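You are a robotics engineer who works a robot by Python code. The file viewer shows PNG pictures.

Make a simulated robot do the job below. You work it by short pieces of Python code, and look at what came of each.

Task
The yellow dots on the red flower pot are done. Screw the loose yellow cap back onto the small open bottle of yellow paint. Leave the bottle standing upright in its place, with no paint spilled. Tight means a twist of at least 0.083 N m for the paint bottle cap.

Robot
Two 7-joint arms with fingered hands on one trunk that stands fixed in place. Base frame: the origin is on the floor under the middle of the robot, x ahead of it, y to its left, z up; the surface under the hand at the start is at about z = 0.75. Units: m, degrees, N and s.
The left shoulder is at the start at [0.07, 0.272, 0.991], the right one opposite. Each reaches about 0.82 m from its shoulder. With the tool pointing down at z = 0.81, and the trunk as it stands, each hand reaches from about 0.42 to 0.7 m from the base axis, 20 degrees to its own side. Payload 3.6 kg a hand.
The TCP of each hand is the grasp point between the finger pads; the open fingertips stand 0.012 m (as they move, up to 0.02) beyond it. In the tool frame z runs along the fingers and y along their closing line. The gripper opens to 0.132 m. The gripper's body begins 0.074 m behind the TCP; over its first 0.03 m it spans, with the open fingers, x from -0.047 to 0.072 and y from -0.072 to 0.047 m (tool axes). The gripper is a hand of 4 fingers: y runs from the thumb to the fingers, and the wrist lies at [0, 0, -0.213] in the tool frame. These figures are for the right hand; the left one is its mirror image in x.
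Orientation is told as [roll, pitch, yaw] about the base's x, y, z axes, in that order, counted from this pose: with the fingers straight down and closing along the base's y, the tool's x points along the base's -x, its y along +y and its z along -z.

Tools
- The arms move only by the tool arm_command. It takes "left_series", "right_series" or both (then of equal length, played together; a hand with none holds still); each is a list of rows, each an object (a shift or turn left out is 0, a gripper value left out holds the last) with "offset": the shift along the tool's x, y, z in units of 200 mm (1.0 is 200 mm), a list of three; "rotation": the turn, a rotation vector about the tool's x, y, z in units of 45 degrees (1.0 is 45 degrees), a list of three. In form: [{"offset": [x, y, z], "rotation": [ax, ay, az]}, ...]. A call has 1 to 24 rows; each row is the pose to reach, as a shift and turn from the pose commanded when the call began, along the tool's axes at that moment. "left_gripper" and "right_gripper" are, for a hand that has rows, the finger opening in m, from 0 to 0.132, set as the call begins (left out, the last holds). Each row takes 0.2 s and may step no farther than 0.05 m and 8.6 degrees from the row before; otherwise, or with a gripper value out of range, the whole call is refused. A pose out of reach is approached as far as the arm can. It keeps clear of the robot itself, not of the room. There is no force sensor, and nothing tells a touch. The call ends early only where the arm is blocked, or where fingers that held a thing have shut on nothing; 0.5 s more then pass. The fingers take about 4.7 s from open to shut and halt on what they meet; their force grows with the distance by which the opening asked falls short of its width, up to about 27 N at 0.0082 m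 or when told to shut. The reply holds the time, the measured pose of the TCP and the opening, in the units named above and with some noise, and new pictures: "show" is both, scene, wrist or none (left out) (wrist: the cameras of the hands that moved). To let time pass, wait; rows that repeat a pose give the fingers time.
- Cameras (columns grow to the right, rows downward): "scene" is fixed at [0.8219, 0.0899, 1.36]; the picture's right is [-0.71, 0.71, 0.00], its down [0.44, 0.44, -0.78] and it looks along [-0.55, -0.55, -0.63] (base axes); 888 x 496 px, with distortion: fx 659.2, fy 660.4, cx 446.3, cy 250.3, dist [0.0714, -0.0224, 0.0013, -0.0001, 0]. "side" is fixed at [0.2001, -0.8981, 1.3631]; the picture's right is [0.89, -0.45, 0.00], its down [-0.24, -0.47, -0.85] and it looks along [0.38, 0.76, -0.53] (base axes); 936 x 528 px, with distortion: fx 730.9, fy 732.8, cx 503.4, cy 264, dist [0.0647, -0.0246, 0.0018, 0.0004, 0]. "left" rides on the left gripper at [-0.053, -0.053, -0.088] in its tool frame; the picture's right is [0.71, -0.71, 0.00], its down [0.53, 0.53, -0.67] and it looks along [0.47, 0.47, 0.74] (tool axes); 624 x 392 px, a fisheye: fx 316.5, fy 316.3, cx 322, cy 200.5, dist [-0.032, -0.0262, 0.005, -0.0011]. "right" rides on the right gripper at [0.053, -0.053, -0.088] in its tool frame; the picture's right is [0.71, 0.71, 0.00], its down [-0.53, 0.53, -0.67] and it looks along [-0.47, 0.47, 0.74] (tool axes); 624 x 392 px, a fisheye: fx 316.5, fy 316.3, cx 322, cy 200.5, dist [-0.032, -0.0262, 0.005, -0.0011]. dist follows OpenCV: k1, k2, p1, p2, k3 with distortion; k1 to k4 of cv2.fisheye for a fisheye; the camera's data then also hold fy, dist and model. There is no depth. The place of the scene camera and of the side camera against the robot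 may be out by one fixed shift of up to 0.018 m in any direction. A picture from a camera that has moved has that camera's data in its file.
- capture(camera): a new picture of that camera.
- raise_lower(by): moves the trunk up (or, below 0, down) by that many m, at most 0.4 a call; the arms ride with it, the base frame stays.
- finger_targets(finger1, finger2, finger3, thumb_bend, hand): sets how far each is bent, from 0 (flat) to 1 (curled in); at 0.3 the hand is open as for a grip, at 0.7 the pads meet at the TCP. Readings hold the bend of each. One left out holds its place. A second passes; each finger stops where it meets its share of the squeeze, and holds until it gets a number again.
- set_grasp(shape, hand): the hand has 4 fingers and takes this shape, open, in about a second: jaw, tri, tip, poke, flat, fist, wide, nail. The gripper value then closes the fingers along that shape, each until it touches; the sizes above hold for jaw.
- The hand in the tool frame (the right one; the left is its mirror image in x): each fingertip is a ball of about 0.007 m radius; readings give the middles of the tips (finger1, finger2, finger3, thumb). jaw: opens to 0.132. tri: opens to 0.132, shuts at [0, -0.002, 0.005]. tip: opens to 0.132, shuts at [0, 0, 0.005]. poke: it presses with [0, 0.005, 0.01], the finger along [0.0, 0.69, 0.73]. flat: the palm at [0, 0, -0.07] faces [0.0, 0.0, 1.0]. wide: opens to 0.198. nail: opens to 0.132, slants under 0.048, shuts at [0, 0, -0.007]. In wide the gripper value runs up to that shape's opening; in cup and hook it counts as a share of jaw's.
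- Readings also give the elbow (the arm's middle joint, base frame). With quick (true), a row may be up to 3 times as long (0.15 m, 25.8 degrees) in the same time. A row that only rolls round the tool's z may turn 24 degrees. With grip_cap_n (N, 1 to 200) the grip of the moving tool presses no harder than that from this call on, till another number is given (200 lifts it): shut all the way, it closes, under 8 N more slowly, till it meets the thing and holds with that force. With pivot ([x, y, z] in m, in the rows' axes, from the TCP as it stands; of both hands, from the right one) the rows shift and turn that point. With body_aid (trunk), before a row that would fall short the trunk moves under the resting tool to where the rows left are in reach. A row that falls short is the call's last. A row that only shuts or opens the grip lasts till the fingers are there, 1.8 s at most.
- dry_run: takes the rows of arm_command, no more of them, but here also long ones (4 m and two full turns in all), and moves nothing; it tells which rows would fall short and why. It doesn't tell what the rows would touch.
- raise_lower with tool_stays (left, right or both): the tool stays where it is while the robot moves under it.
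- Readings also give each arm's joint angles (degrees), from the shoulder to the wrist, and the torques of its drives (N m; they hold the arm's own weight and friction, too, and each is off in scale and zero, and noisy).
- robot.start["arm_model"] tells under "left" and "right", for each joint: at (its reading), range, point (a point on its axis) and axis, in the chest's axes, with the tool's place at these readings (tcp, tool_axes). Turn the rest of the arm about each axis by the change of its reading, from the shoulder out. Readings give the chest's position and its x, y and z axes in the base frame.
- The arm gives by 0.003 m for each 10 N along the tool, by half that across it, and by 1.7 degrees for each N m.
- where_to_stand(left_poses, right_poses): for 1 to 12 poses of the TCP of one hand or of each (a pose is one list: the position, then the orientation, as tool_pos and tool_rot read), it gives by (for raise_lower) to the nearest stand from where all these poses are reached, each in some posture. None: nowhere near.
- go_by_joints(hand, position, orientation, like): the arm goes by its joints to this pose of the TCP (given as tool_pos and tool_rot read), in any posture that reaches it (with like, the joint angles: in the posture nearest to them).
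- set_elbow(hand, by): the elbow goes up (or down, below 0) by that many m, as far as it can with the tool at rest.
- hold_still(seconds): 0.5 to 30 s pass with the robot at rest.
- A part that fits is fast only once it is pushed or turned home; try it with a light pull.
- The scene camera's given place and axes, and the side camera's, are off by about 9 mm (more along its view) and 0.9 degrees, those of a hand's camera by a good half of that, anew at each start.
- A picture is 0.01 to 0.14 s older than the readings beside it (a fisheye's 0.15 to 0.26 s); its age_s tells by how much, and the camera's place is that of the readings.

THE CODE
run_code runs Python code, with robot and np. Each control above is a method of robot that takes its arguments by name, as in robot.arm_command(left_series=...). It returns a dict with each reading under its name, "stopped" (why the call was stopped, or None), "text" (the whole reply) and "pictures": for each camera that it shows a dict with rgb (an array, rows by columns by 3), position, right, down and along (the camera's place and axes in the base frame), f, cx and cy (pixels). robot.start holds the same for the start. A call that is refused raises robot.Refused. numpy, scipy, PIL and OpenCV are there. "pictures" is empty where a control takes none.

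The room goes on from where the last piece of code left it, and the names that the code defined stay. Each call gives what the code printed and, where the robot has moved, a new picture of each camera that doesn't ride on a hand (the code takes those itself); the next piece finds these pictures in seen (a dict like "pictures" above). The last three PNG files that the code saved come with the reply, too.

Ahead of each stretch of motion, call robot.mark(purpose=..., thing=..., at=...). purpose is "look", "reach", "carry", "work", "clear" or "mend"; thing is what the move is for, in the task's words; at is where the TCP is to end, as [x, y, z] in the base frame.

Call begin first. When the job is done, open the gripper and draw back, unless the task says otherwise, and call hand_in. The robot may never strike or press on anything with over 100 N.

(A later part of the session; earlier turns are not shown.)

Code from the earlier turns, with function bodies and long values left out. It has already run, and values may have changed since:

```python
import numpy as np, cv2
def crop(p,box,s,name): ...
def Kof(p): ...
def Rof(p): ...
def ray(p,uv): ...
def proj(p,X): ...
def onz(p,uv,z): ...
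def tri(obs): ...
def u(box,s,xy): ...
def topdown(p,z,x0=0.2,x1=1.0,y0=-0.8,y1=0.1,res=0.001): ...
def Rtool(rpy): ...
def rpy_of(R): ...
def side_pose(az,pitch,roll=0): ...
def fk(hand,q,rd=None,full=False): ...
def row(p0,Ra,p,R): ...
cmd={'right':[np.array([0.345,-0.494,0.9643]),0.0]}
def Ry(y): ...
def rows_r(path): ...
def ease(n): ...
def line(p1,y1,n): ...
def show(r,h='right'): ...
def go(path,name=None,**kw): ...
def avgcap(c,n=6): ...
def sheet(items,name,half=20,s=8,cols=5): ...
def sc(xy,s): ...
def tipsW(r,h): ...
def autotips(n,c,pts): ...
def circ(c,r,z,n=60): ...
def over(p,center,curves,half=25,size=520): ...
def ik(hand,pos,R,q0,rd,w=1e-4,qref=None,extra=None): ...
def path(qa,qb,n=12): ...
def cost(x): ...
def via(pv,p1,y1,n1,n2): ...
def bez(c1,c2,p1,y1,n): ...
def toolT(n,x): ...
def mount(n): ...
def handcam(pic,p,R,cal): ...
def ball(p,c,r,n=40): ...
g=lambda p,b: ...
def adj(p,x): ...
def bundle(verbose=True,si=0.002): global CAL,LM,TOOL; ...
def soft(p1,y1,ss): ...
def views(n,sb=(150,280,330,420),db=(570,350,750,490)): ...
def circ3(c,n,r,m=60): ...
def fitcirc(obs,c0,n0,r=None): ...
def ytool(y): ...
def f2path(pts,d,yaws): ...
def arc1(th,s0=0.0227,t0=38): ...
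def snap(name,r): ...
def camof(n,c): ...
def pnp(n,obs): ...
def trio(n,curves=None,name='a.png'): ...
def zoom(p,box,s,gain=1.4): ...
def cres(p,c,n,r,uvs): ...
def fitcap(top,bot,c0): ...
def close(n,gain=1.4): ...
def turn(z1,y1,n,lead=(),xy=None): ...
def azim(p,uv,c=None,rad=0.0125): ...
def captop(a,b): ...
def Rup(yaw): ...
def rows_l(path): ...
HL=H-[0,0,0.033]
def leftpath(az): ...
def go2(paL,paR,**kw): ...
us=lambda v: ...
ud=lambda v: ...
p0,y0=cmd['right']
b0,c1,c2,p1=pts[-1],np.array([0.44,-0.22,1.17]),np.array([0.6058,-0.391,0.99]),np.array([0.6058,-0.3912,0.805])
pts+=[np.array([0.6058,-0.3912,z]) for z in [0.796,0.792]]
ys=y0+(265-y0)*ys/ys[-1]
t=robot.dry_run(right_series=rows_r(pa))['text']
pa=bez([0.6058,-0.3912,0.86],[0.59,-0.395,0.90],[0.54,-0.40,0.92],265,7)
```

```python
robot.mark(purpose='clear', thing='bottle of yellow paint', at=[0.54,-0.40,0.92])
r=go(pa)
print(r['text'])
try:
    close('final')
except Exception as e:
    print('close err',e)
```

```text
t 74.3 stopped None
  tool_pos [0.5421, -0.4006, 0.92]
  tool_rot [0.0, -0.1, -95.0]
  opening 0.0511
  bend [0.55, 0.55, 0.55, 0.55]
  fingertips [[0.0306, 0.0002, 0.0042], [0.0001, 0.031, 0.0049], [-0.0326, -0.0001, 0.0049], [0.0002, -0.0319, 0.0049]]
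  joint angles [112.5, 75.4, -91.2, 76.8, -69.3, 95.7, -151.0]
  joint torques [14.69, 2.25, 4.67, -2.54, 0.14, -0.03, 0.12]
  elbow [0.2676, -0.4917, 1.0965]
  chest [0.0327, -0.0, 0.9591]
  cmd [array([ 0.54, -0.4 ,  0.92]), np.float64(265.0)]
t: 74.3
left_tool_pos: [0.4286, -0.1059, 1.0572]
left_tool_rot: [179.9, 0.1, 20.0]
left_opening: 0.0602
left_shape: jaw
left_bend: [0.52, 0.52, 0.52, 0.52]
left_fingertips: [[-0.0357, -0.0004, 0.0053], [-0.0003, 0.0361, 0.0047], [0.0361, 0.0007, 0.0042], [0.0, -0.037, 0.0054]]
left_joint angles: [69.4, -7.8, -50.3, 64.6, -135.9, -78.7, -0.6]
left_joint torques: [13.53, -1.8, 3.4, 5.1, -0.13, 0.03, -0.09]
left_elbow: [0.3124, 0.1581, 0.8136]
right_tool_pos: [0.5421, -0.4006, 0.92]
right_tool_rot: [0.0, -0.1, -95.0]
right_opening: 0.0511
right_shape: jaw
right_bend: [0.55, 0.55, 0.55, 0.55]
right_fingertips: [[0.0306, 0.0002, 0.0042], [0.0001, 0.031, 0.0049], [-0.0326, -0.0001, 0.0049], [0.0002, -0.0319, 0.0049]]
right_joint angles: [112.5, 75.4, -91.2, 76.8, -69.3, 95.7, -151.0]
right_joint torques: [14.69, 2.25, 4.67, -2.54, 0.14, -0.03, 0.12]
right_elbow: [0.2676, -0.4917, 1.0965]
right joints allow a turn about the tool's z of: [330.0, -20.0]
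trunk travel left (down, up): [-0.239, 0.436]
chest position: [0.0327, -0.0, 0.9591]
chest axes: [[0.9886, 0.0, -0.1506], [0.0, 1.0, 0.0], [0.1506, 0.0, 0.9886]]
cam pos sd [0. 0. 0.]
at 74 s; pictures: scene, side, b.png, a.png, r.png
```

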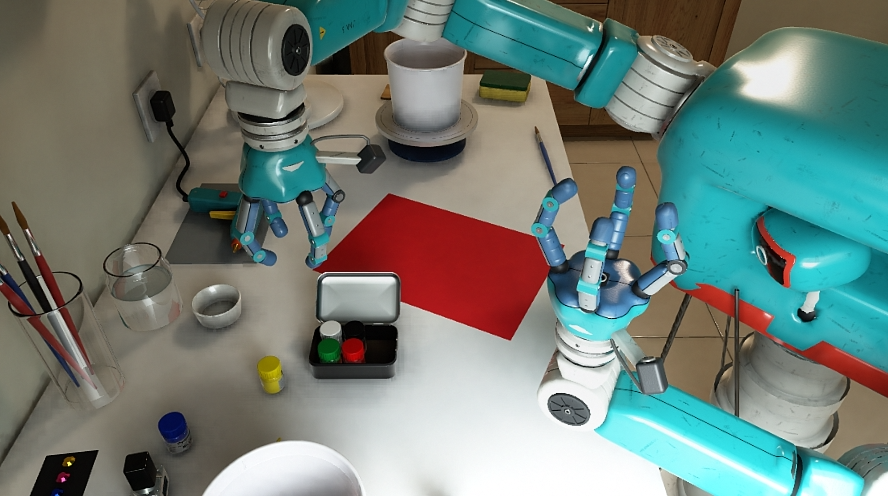

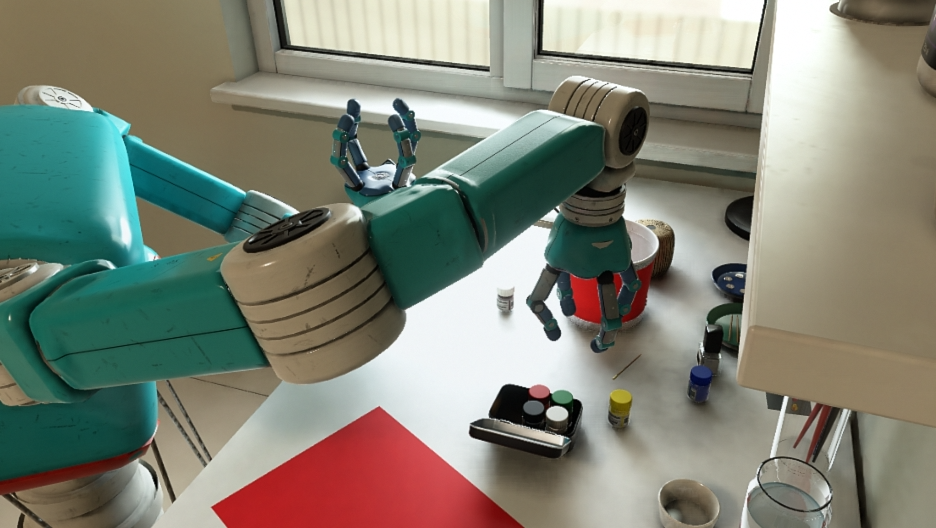

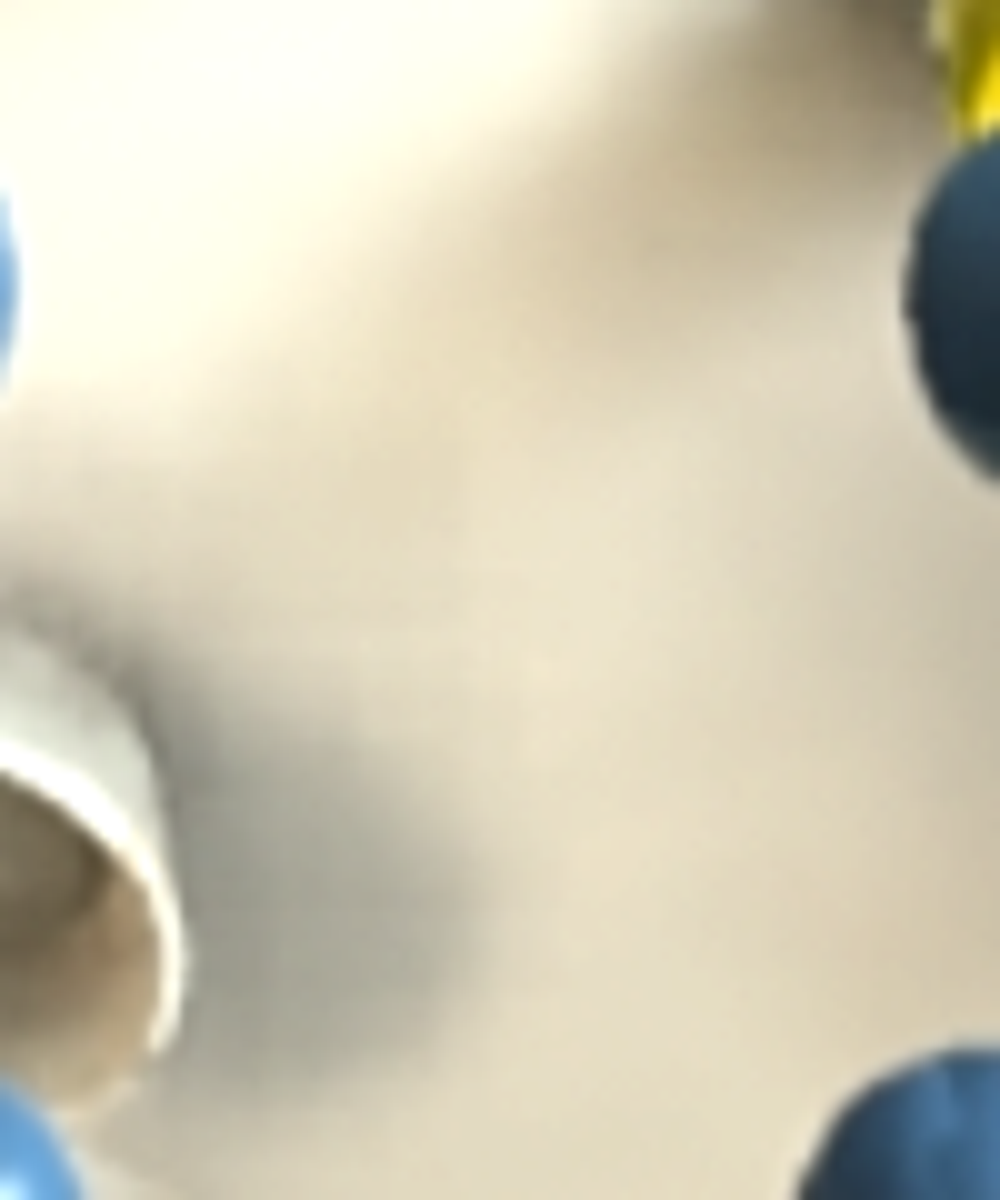

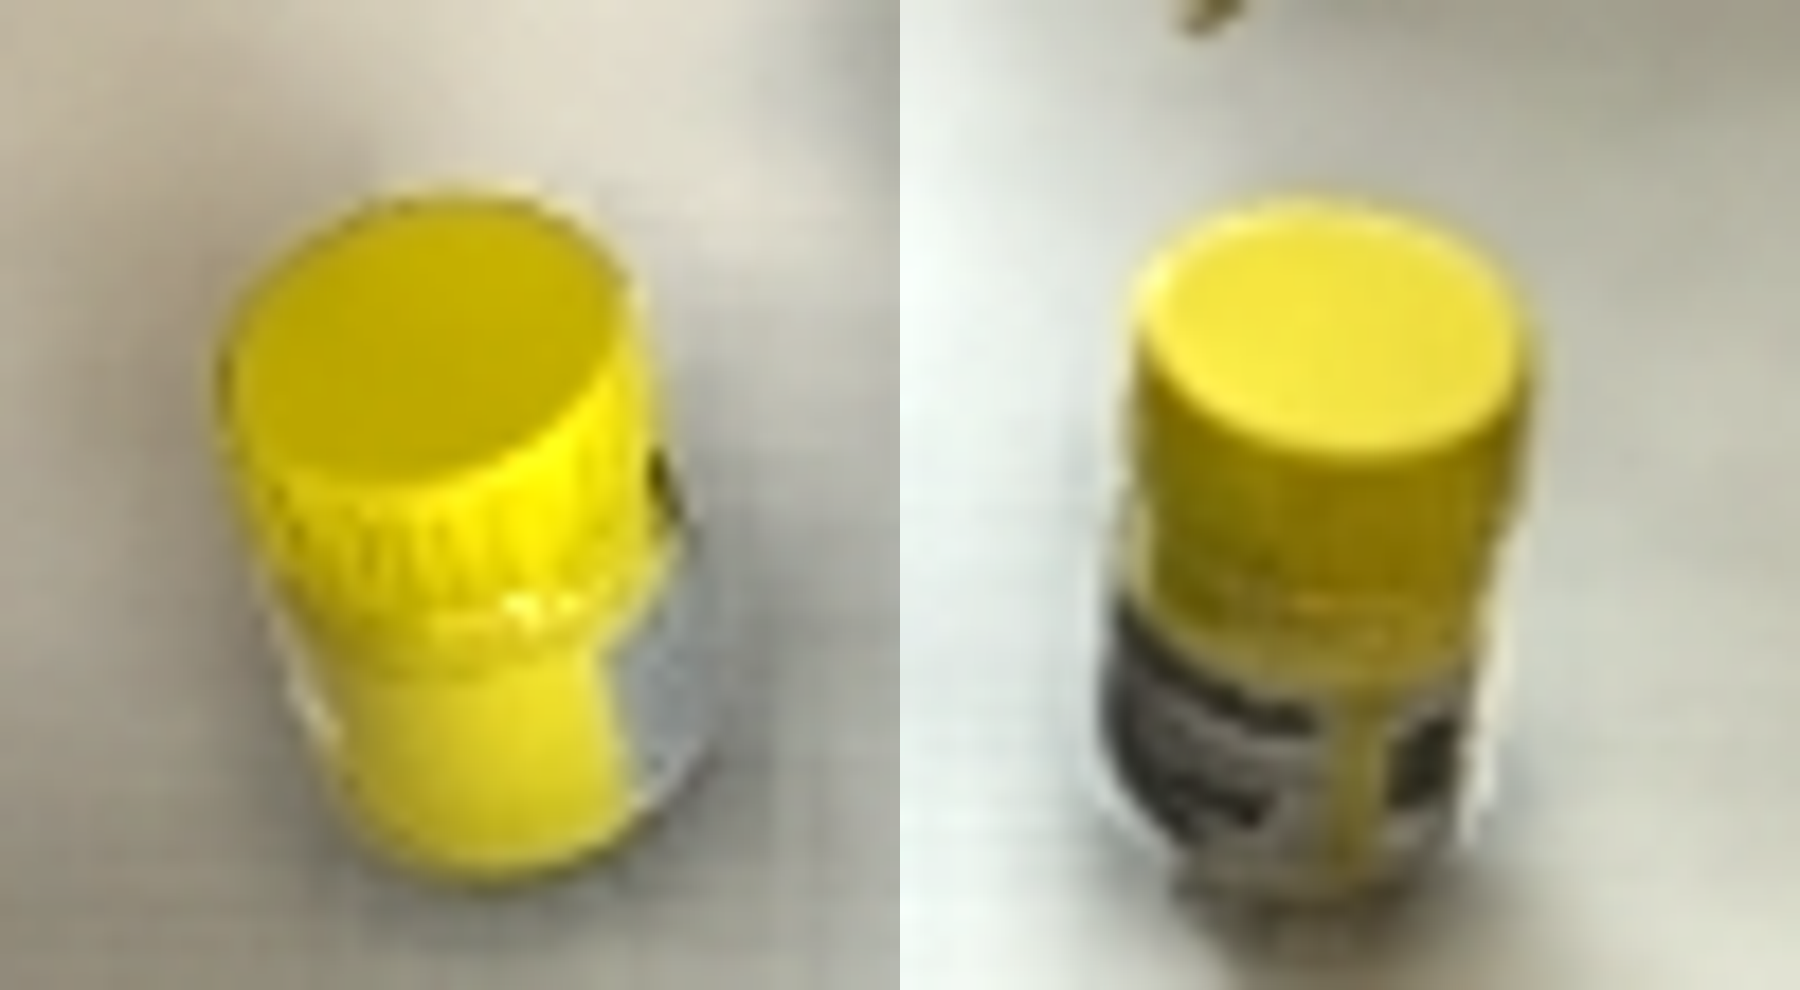

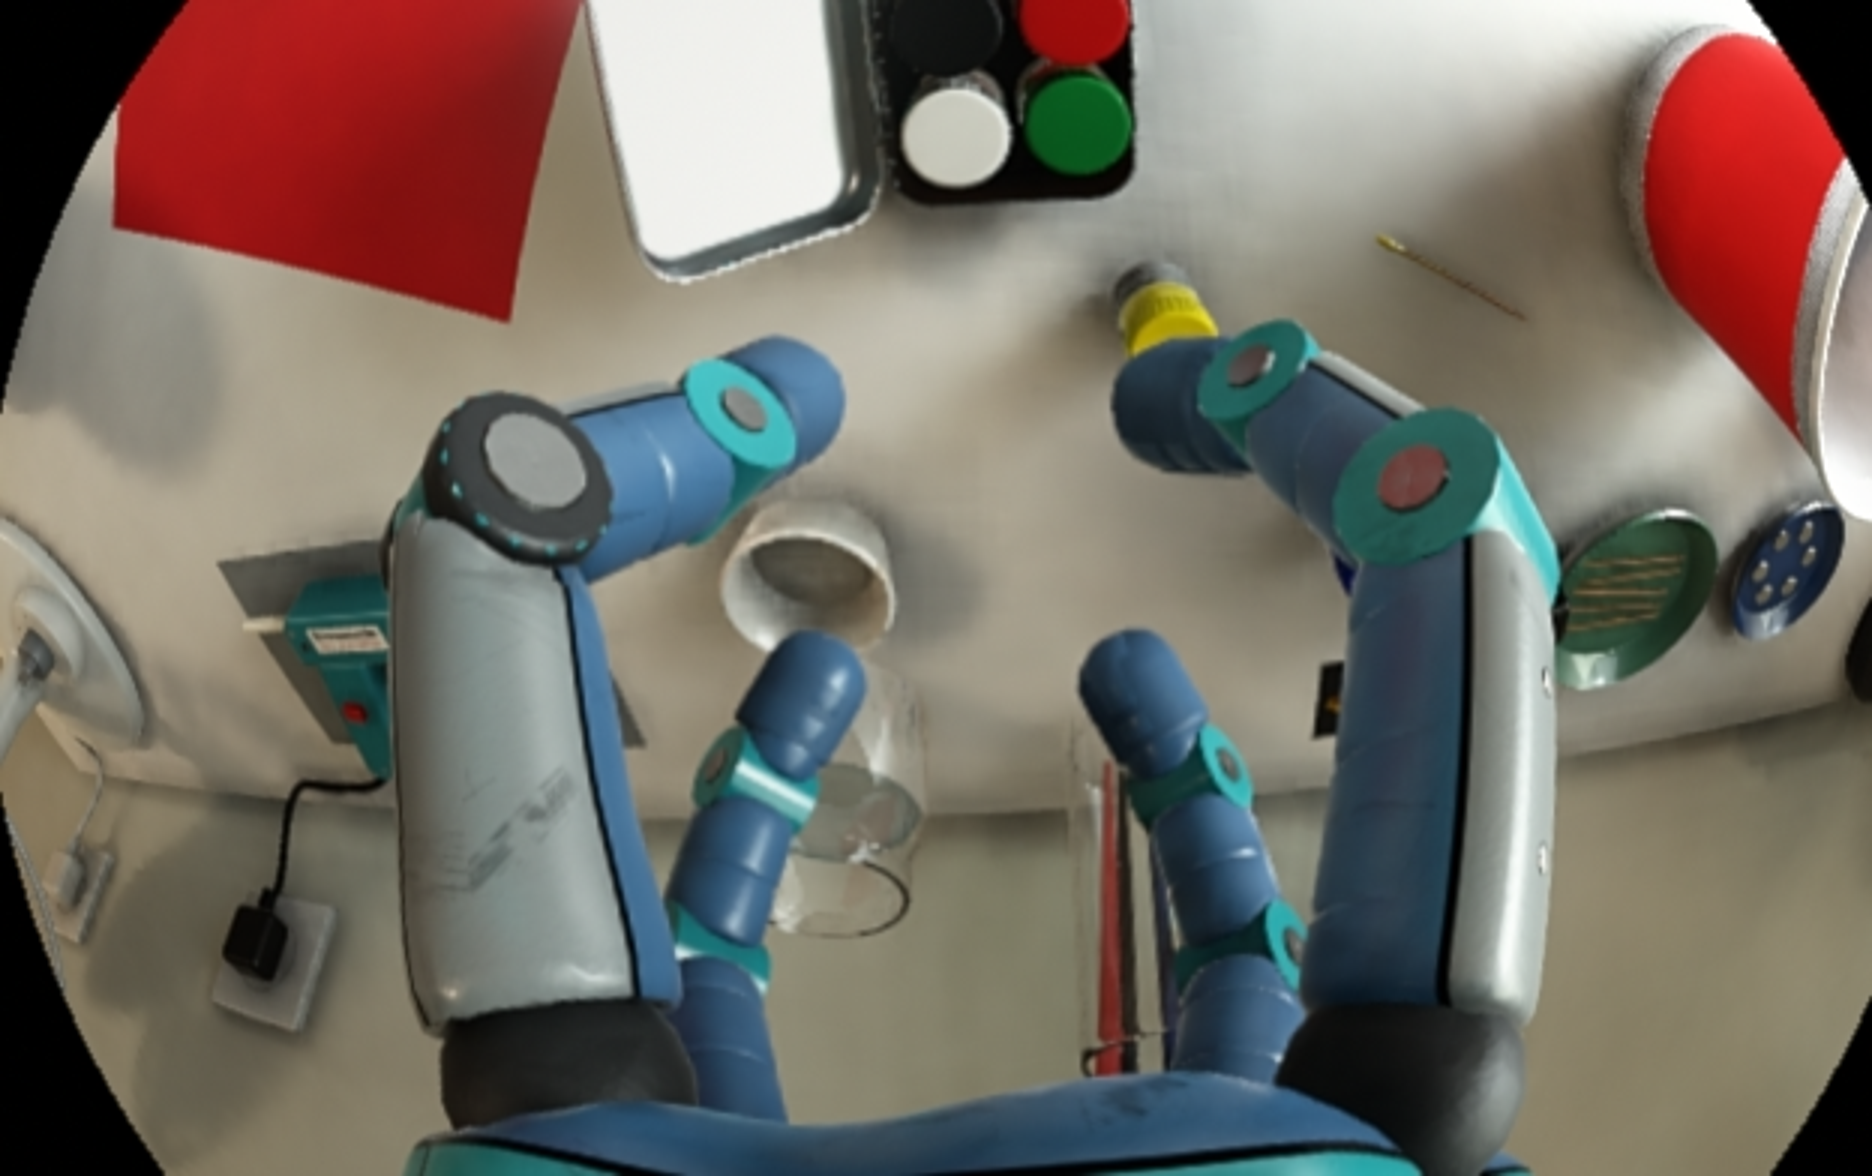

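```python
from PIL import Image
try:
    print(captop((425,342),(1333,330)))
except Exception as e:
    print('err',e)
S=robot.start['pictures']
def crop(im,c,h=32,s=12):
    x,y=c
    return np.array(Image.fromarray(np.asarray(im).astype('uint8')[y-h:y+h,x-h:x+h]).resize((2*h*s//2,2*h*s//2),Image.BICUBIC))
row1=np.hstack([crop(S['scene']['rgb'],(271,375)),crop(seen['scene']['rgb'],(271,375))])
row2=np.hstack([crop(S['side']['rgb'],(620,410)),crop(seen['side']['rgb'],(620,410))])
Image.fromarray(np.vstack([row1,row2])).save('cmp.png')
Image.fromarray(np.vstack([np.asarray(S['scene']['rgb']),np.asarray(seen['scene']['rgb'])]).astype('uint8')).save('cmp_scene.png')
Image.fromarray(np.vstack([np.asarray(S['side']['rgb']),np.asarray(seen['side']['rgb'])]).astype('uint8')).save('cmp_side.png')
```

```text
[ 0.6051 -0.3918  0.7885]
at 74 s; pictures: cmp.png, cmp_scene.png, cmp_side.png
```

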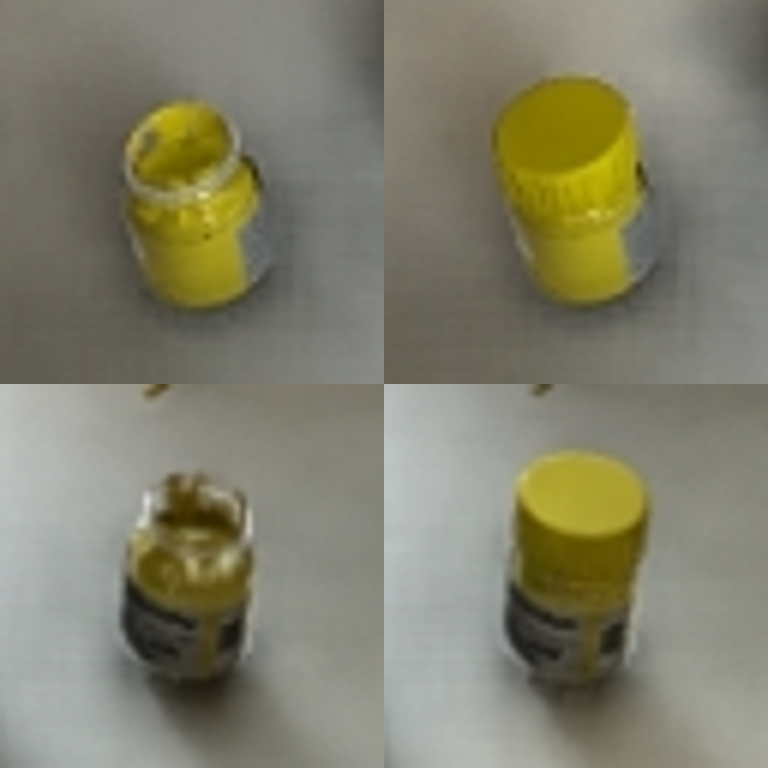

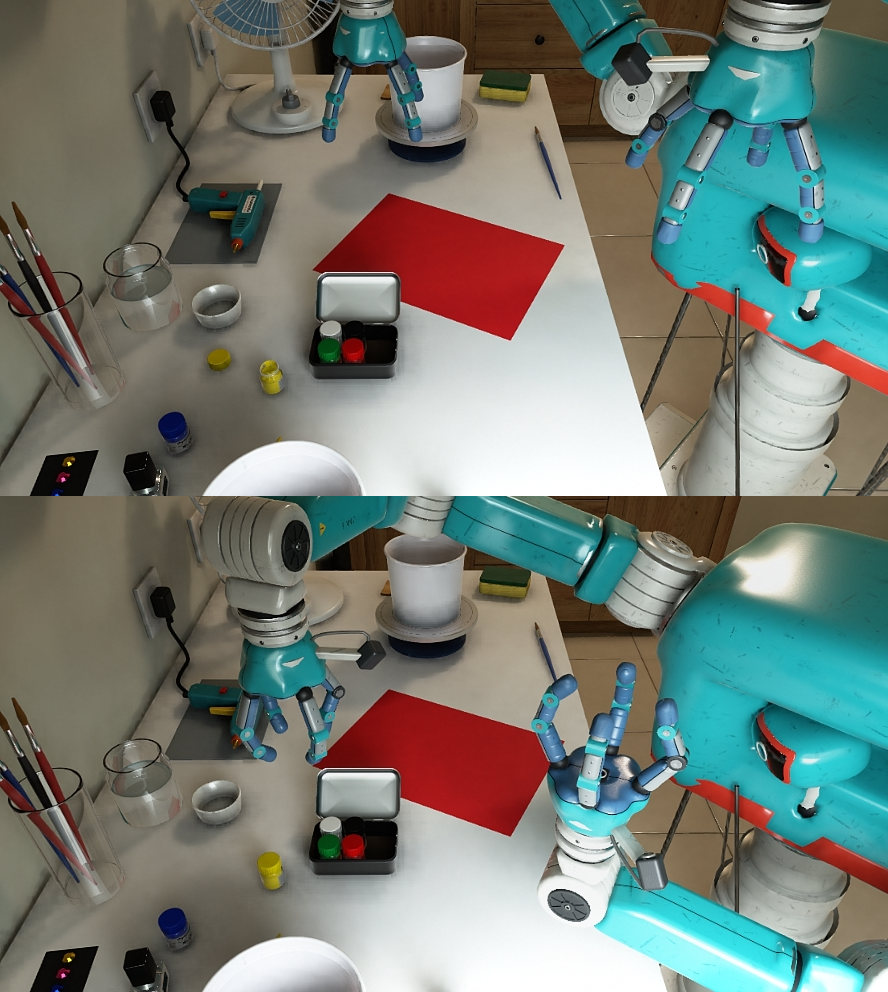

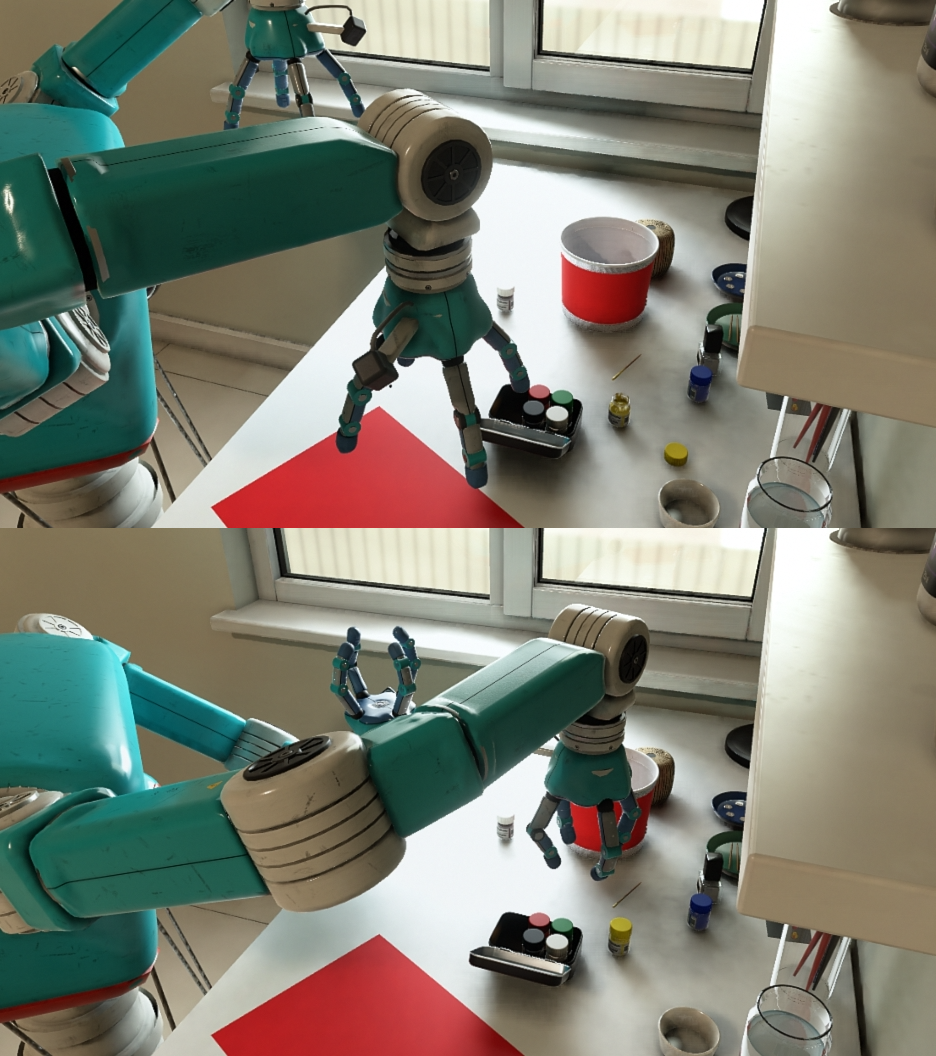

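Request:
hand_in()

```text
Handed in.
```

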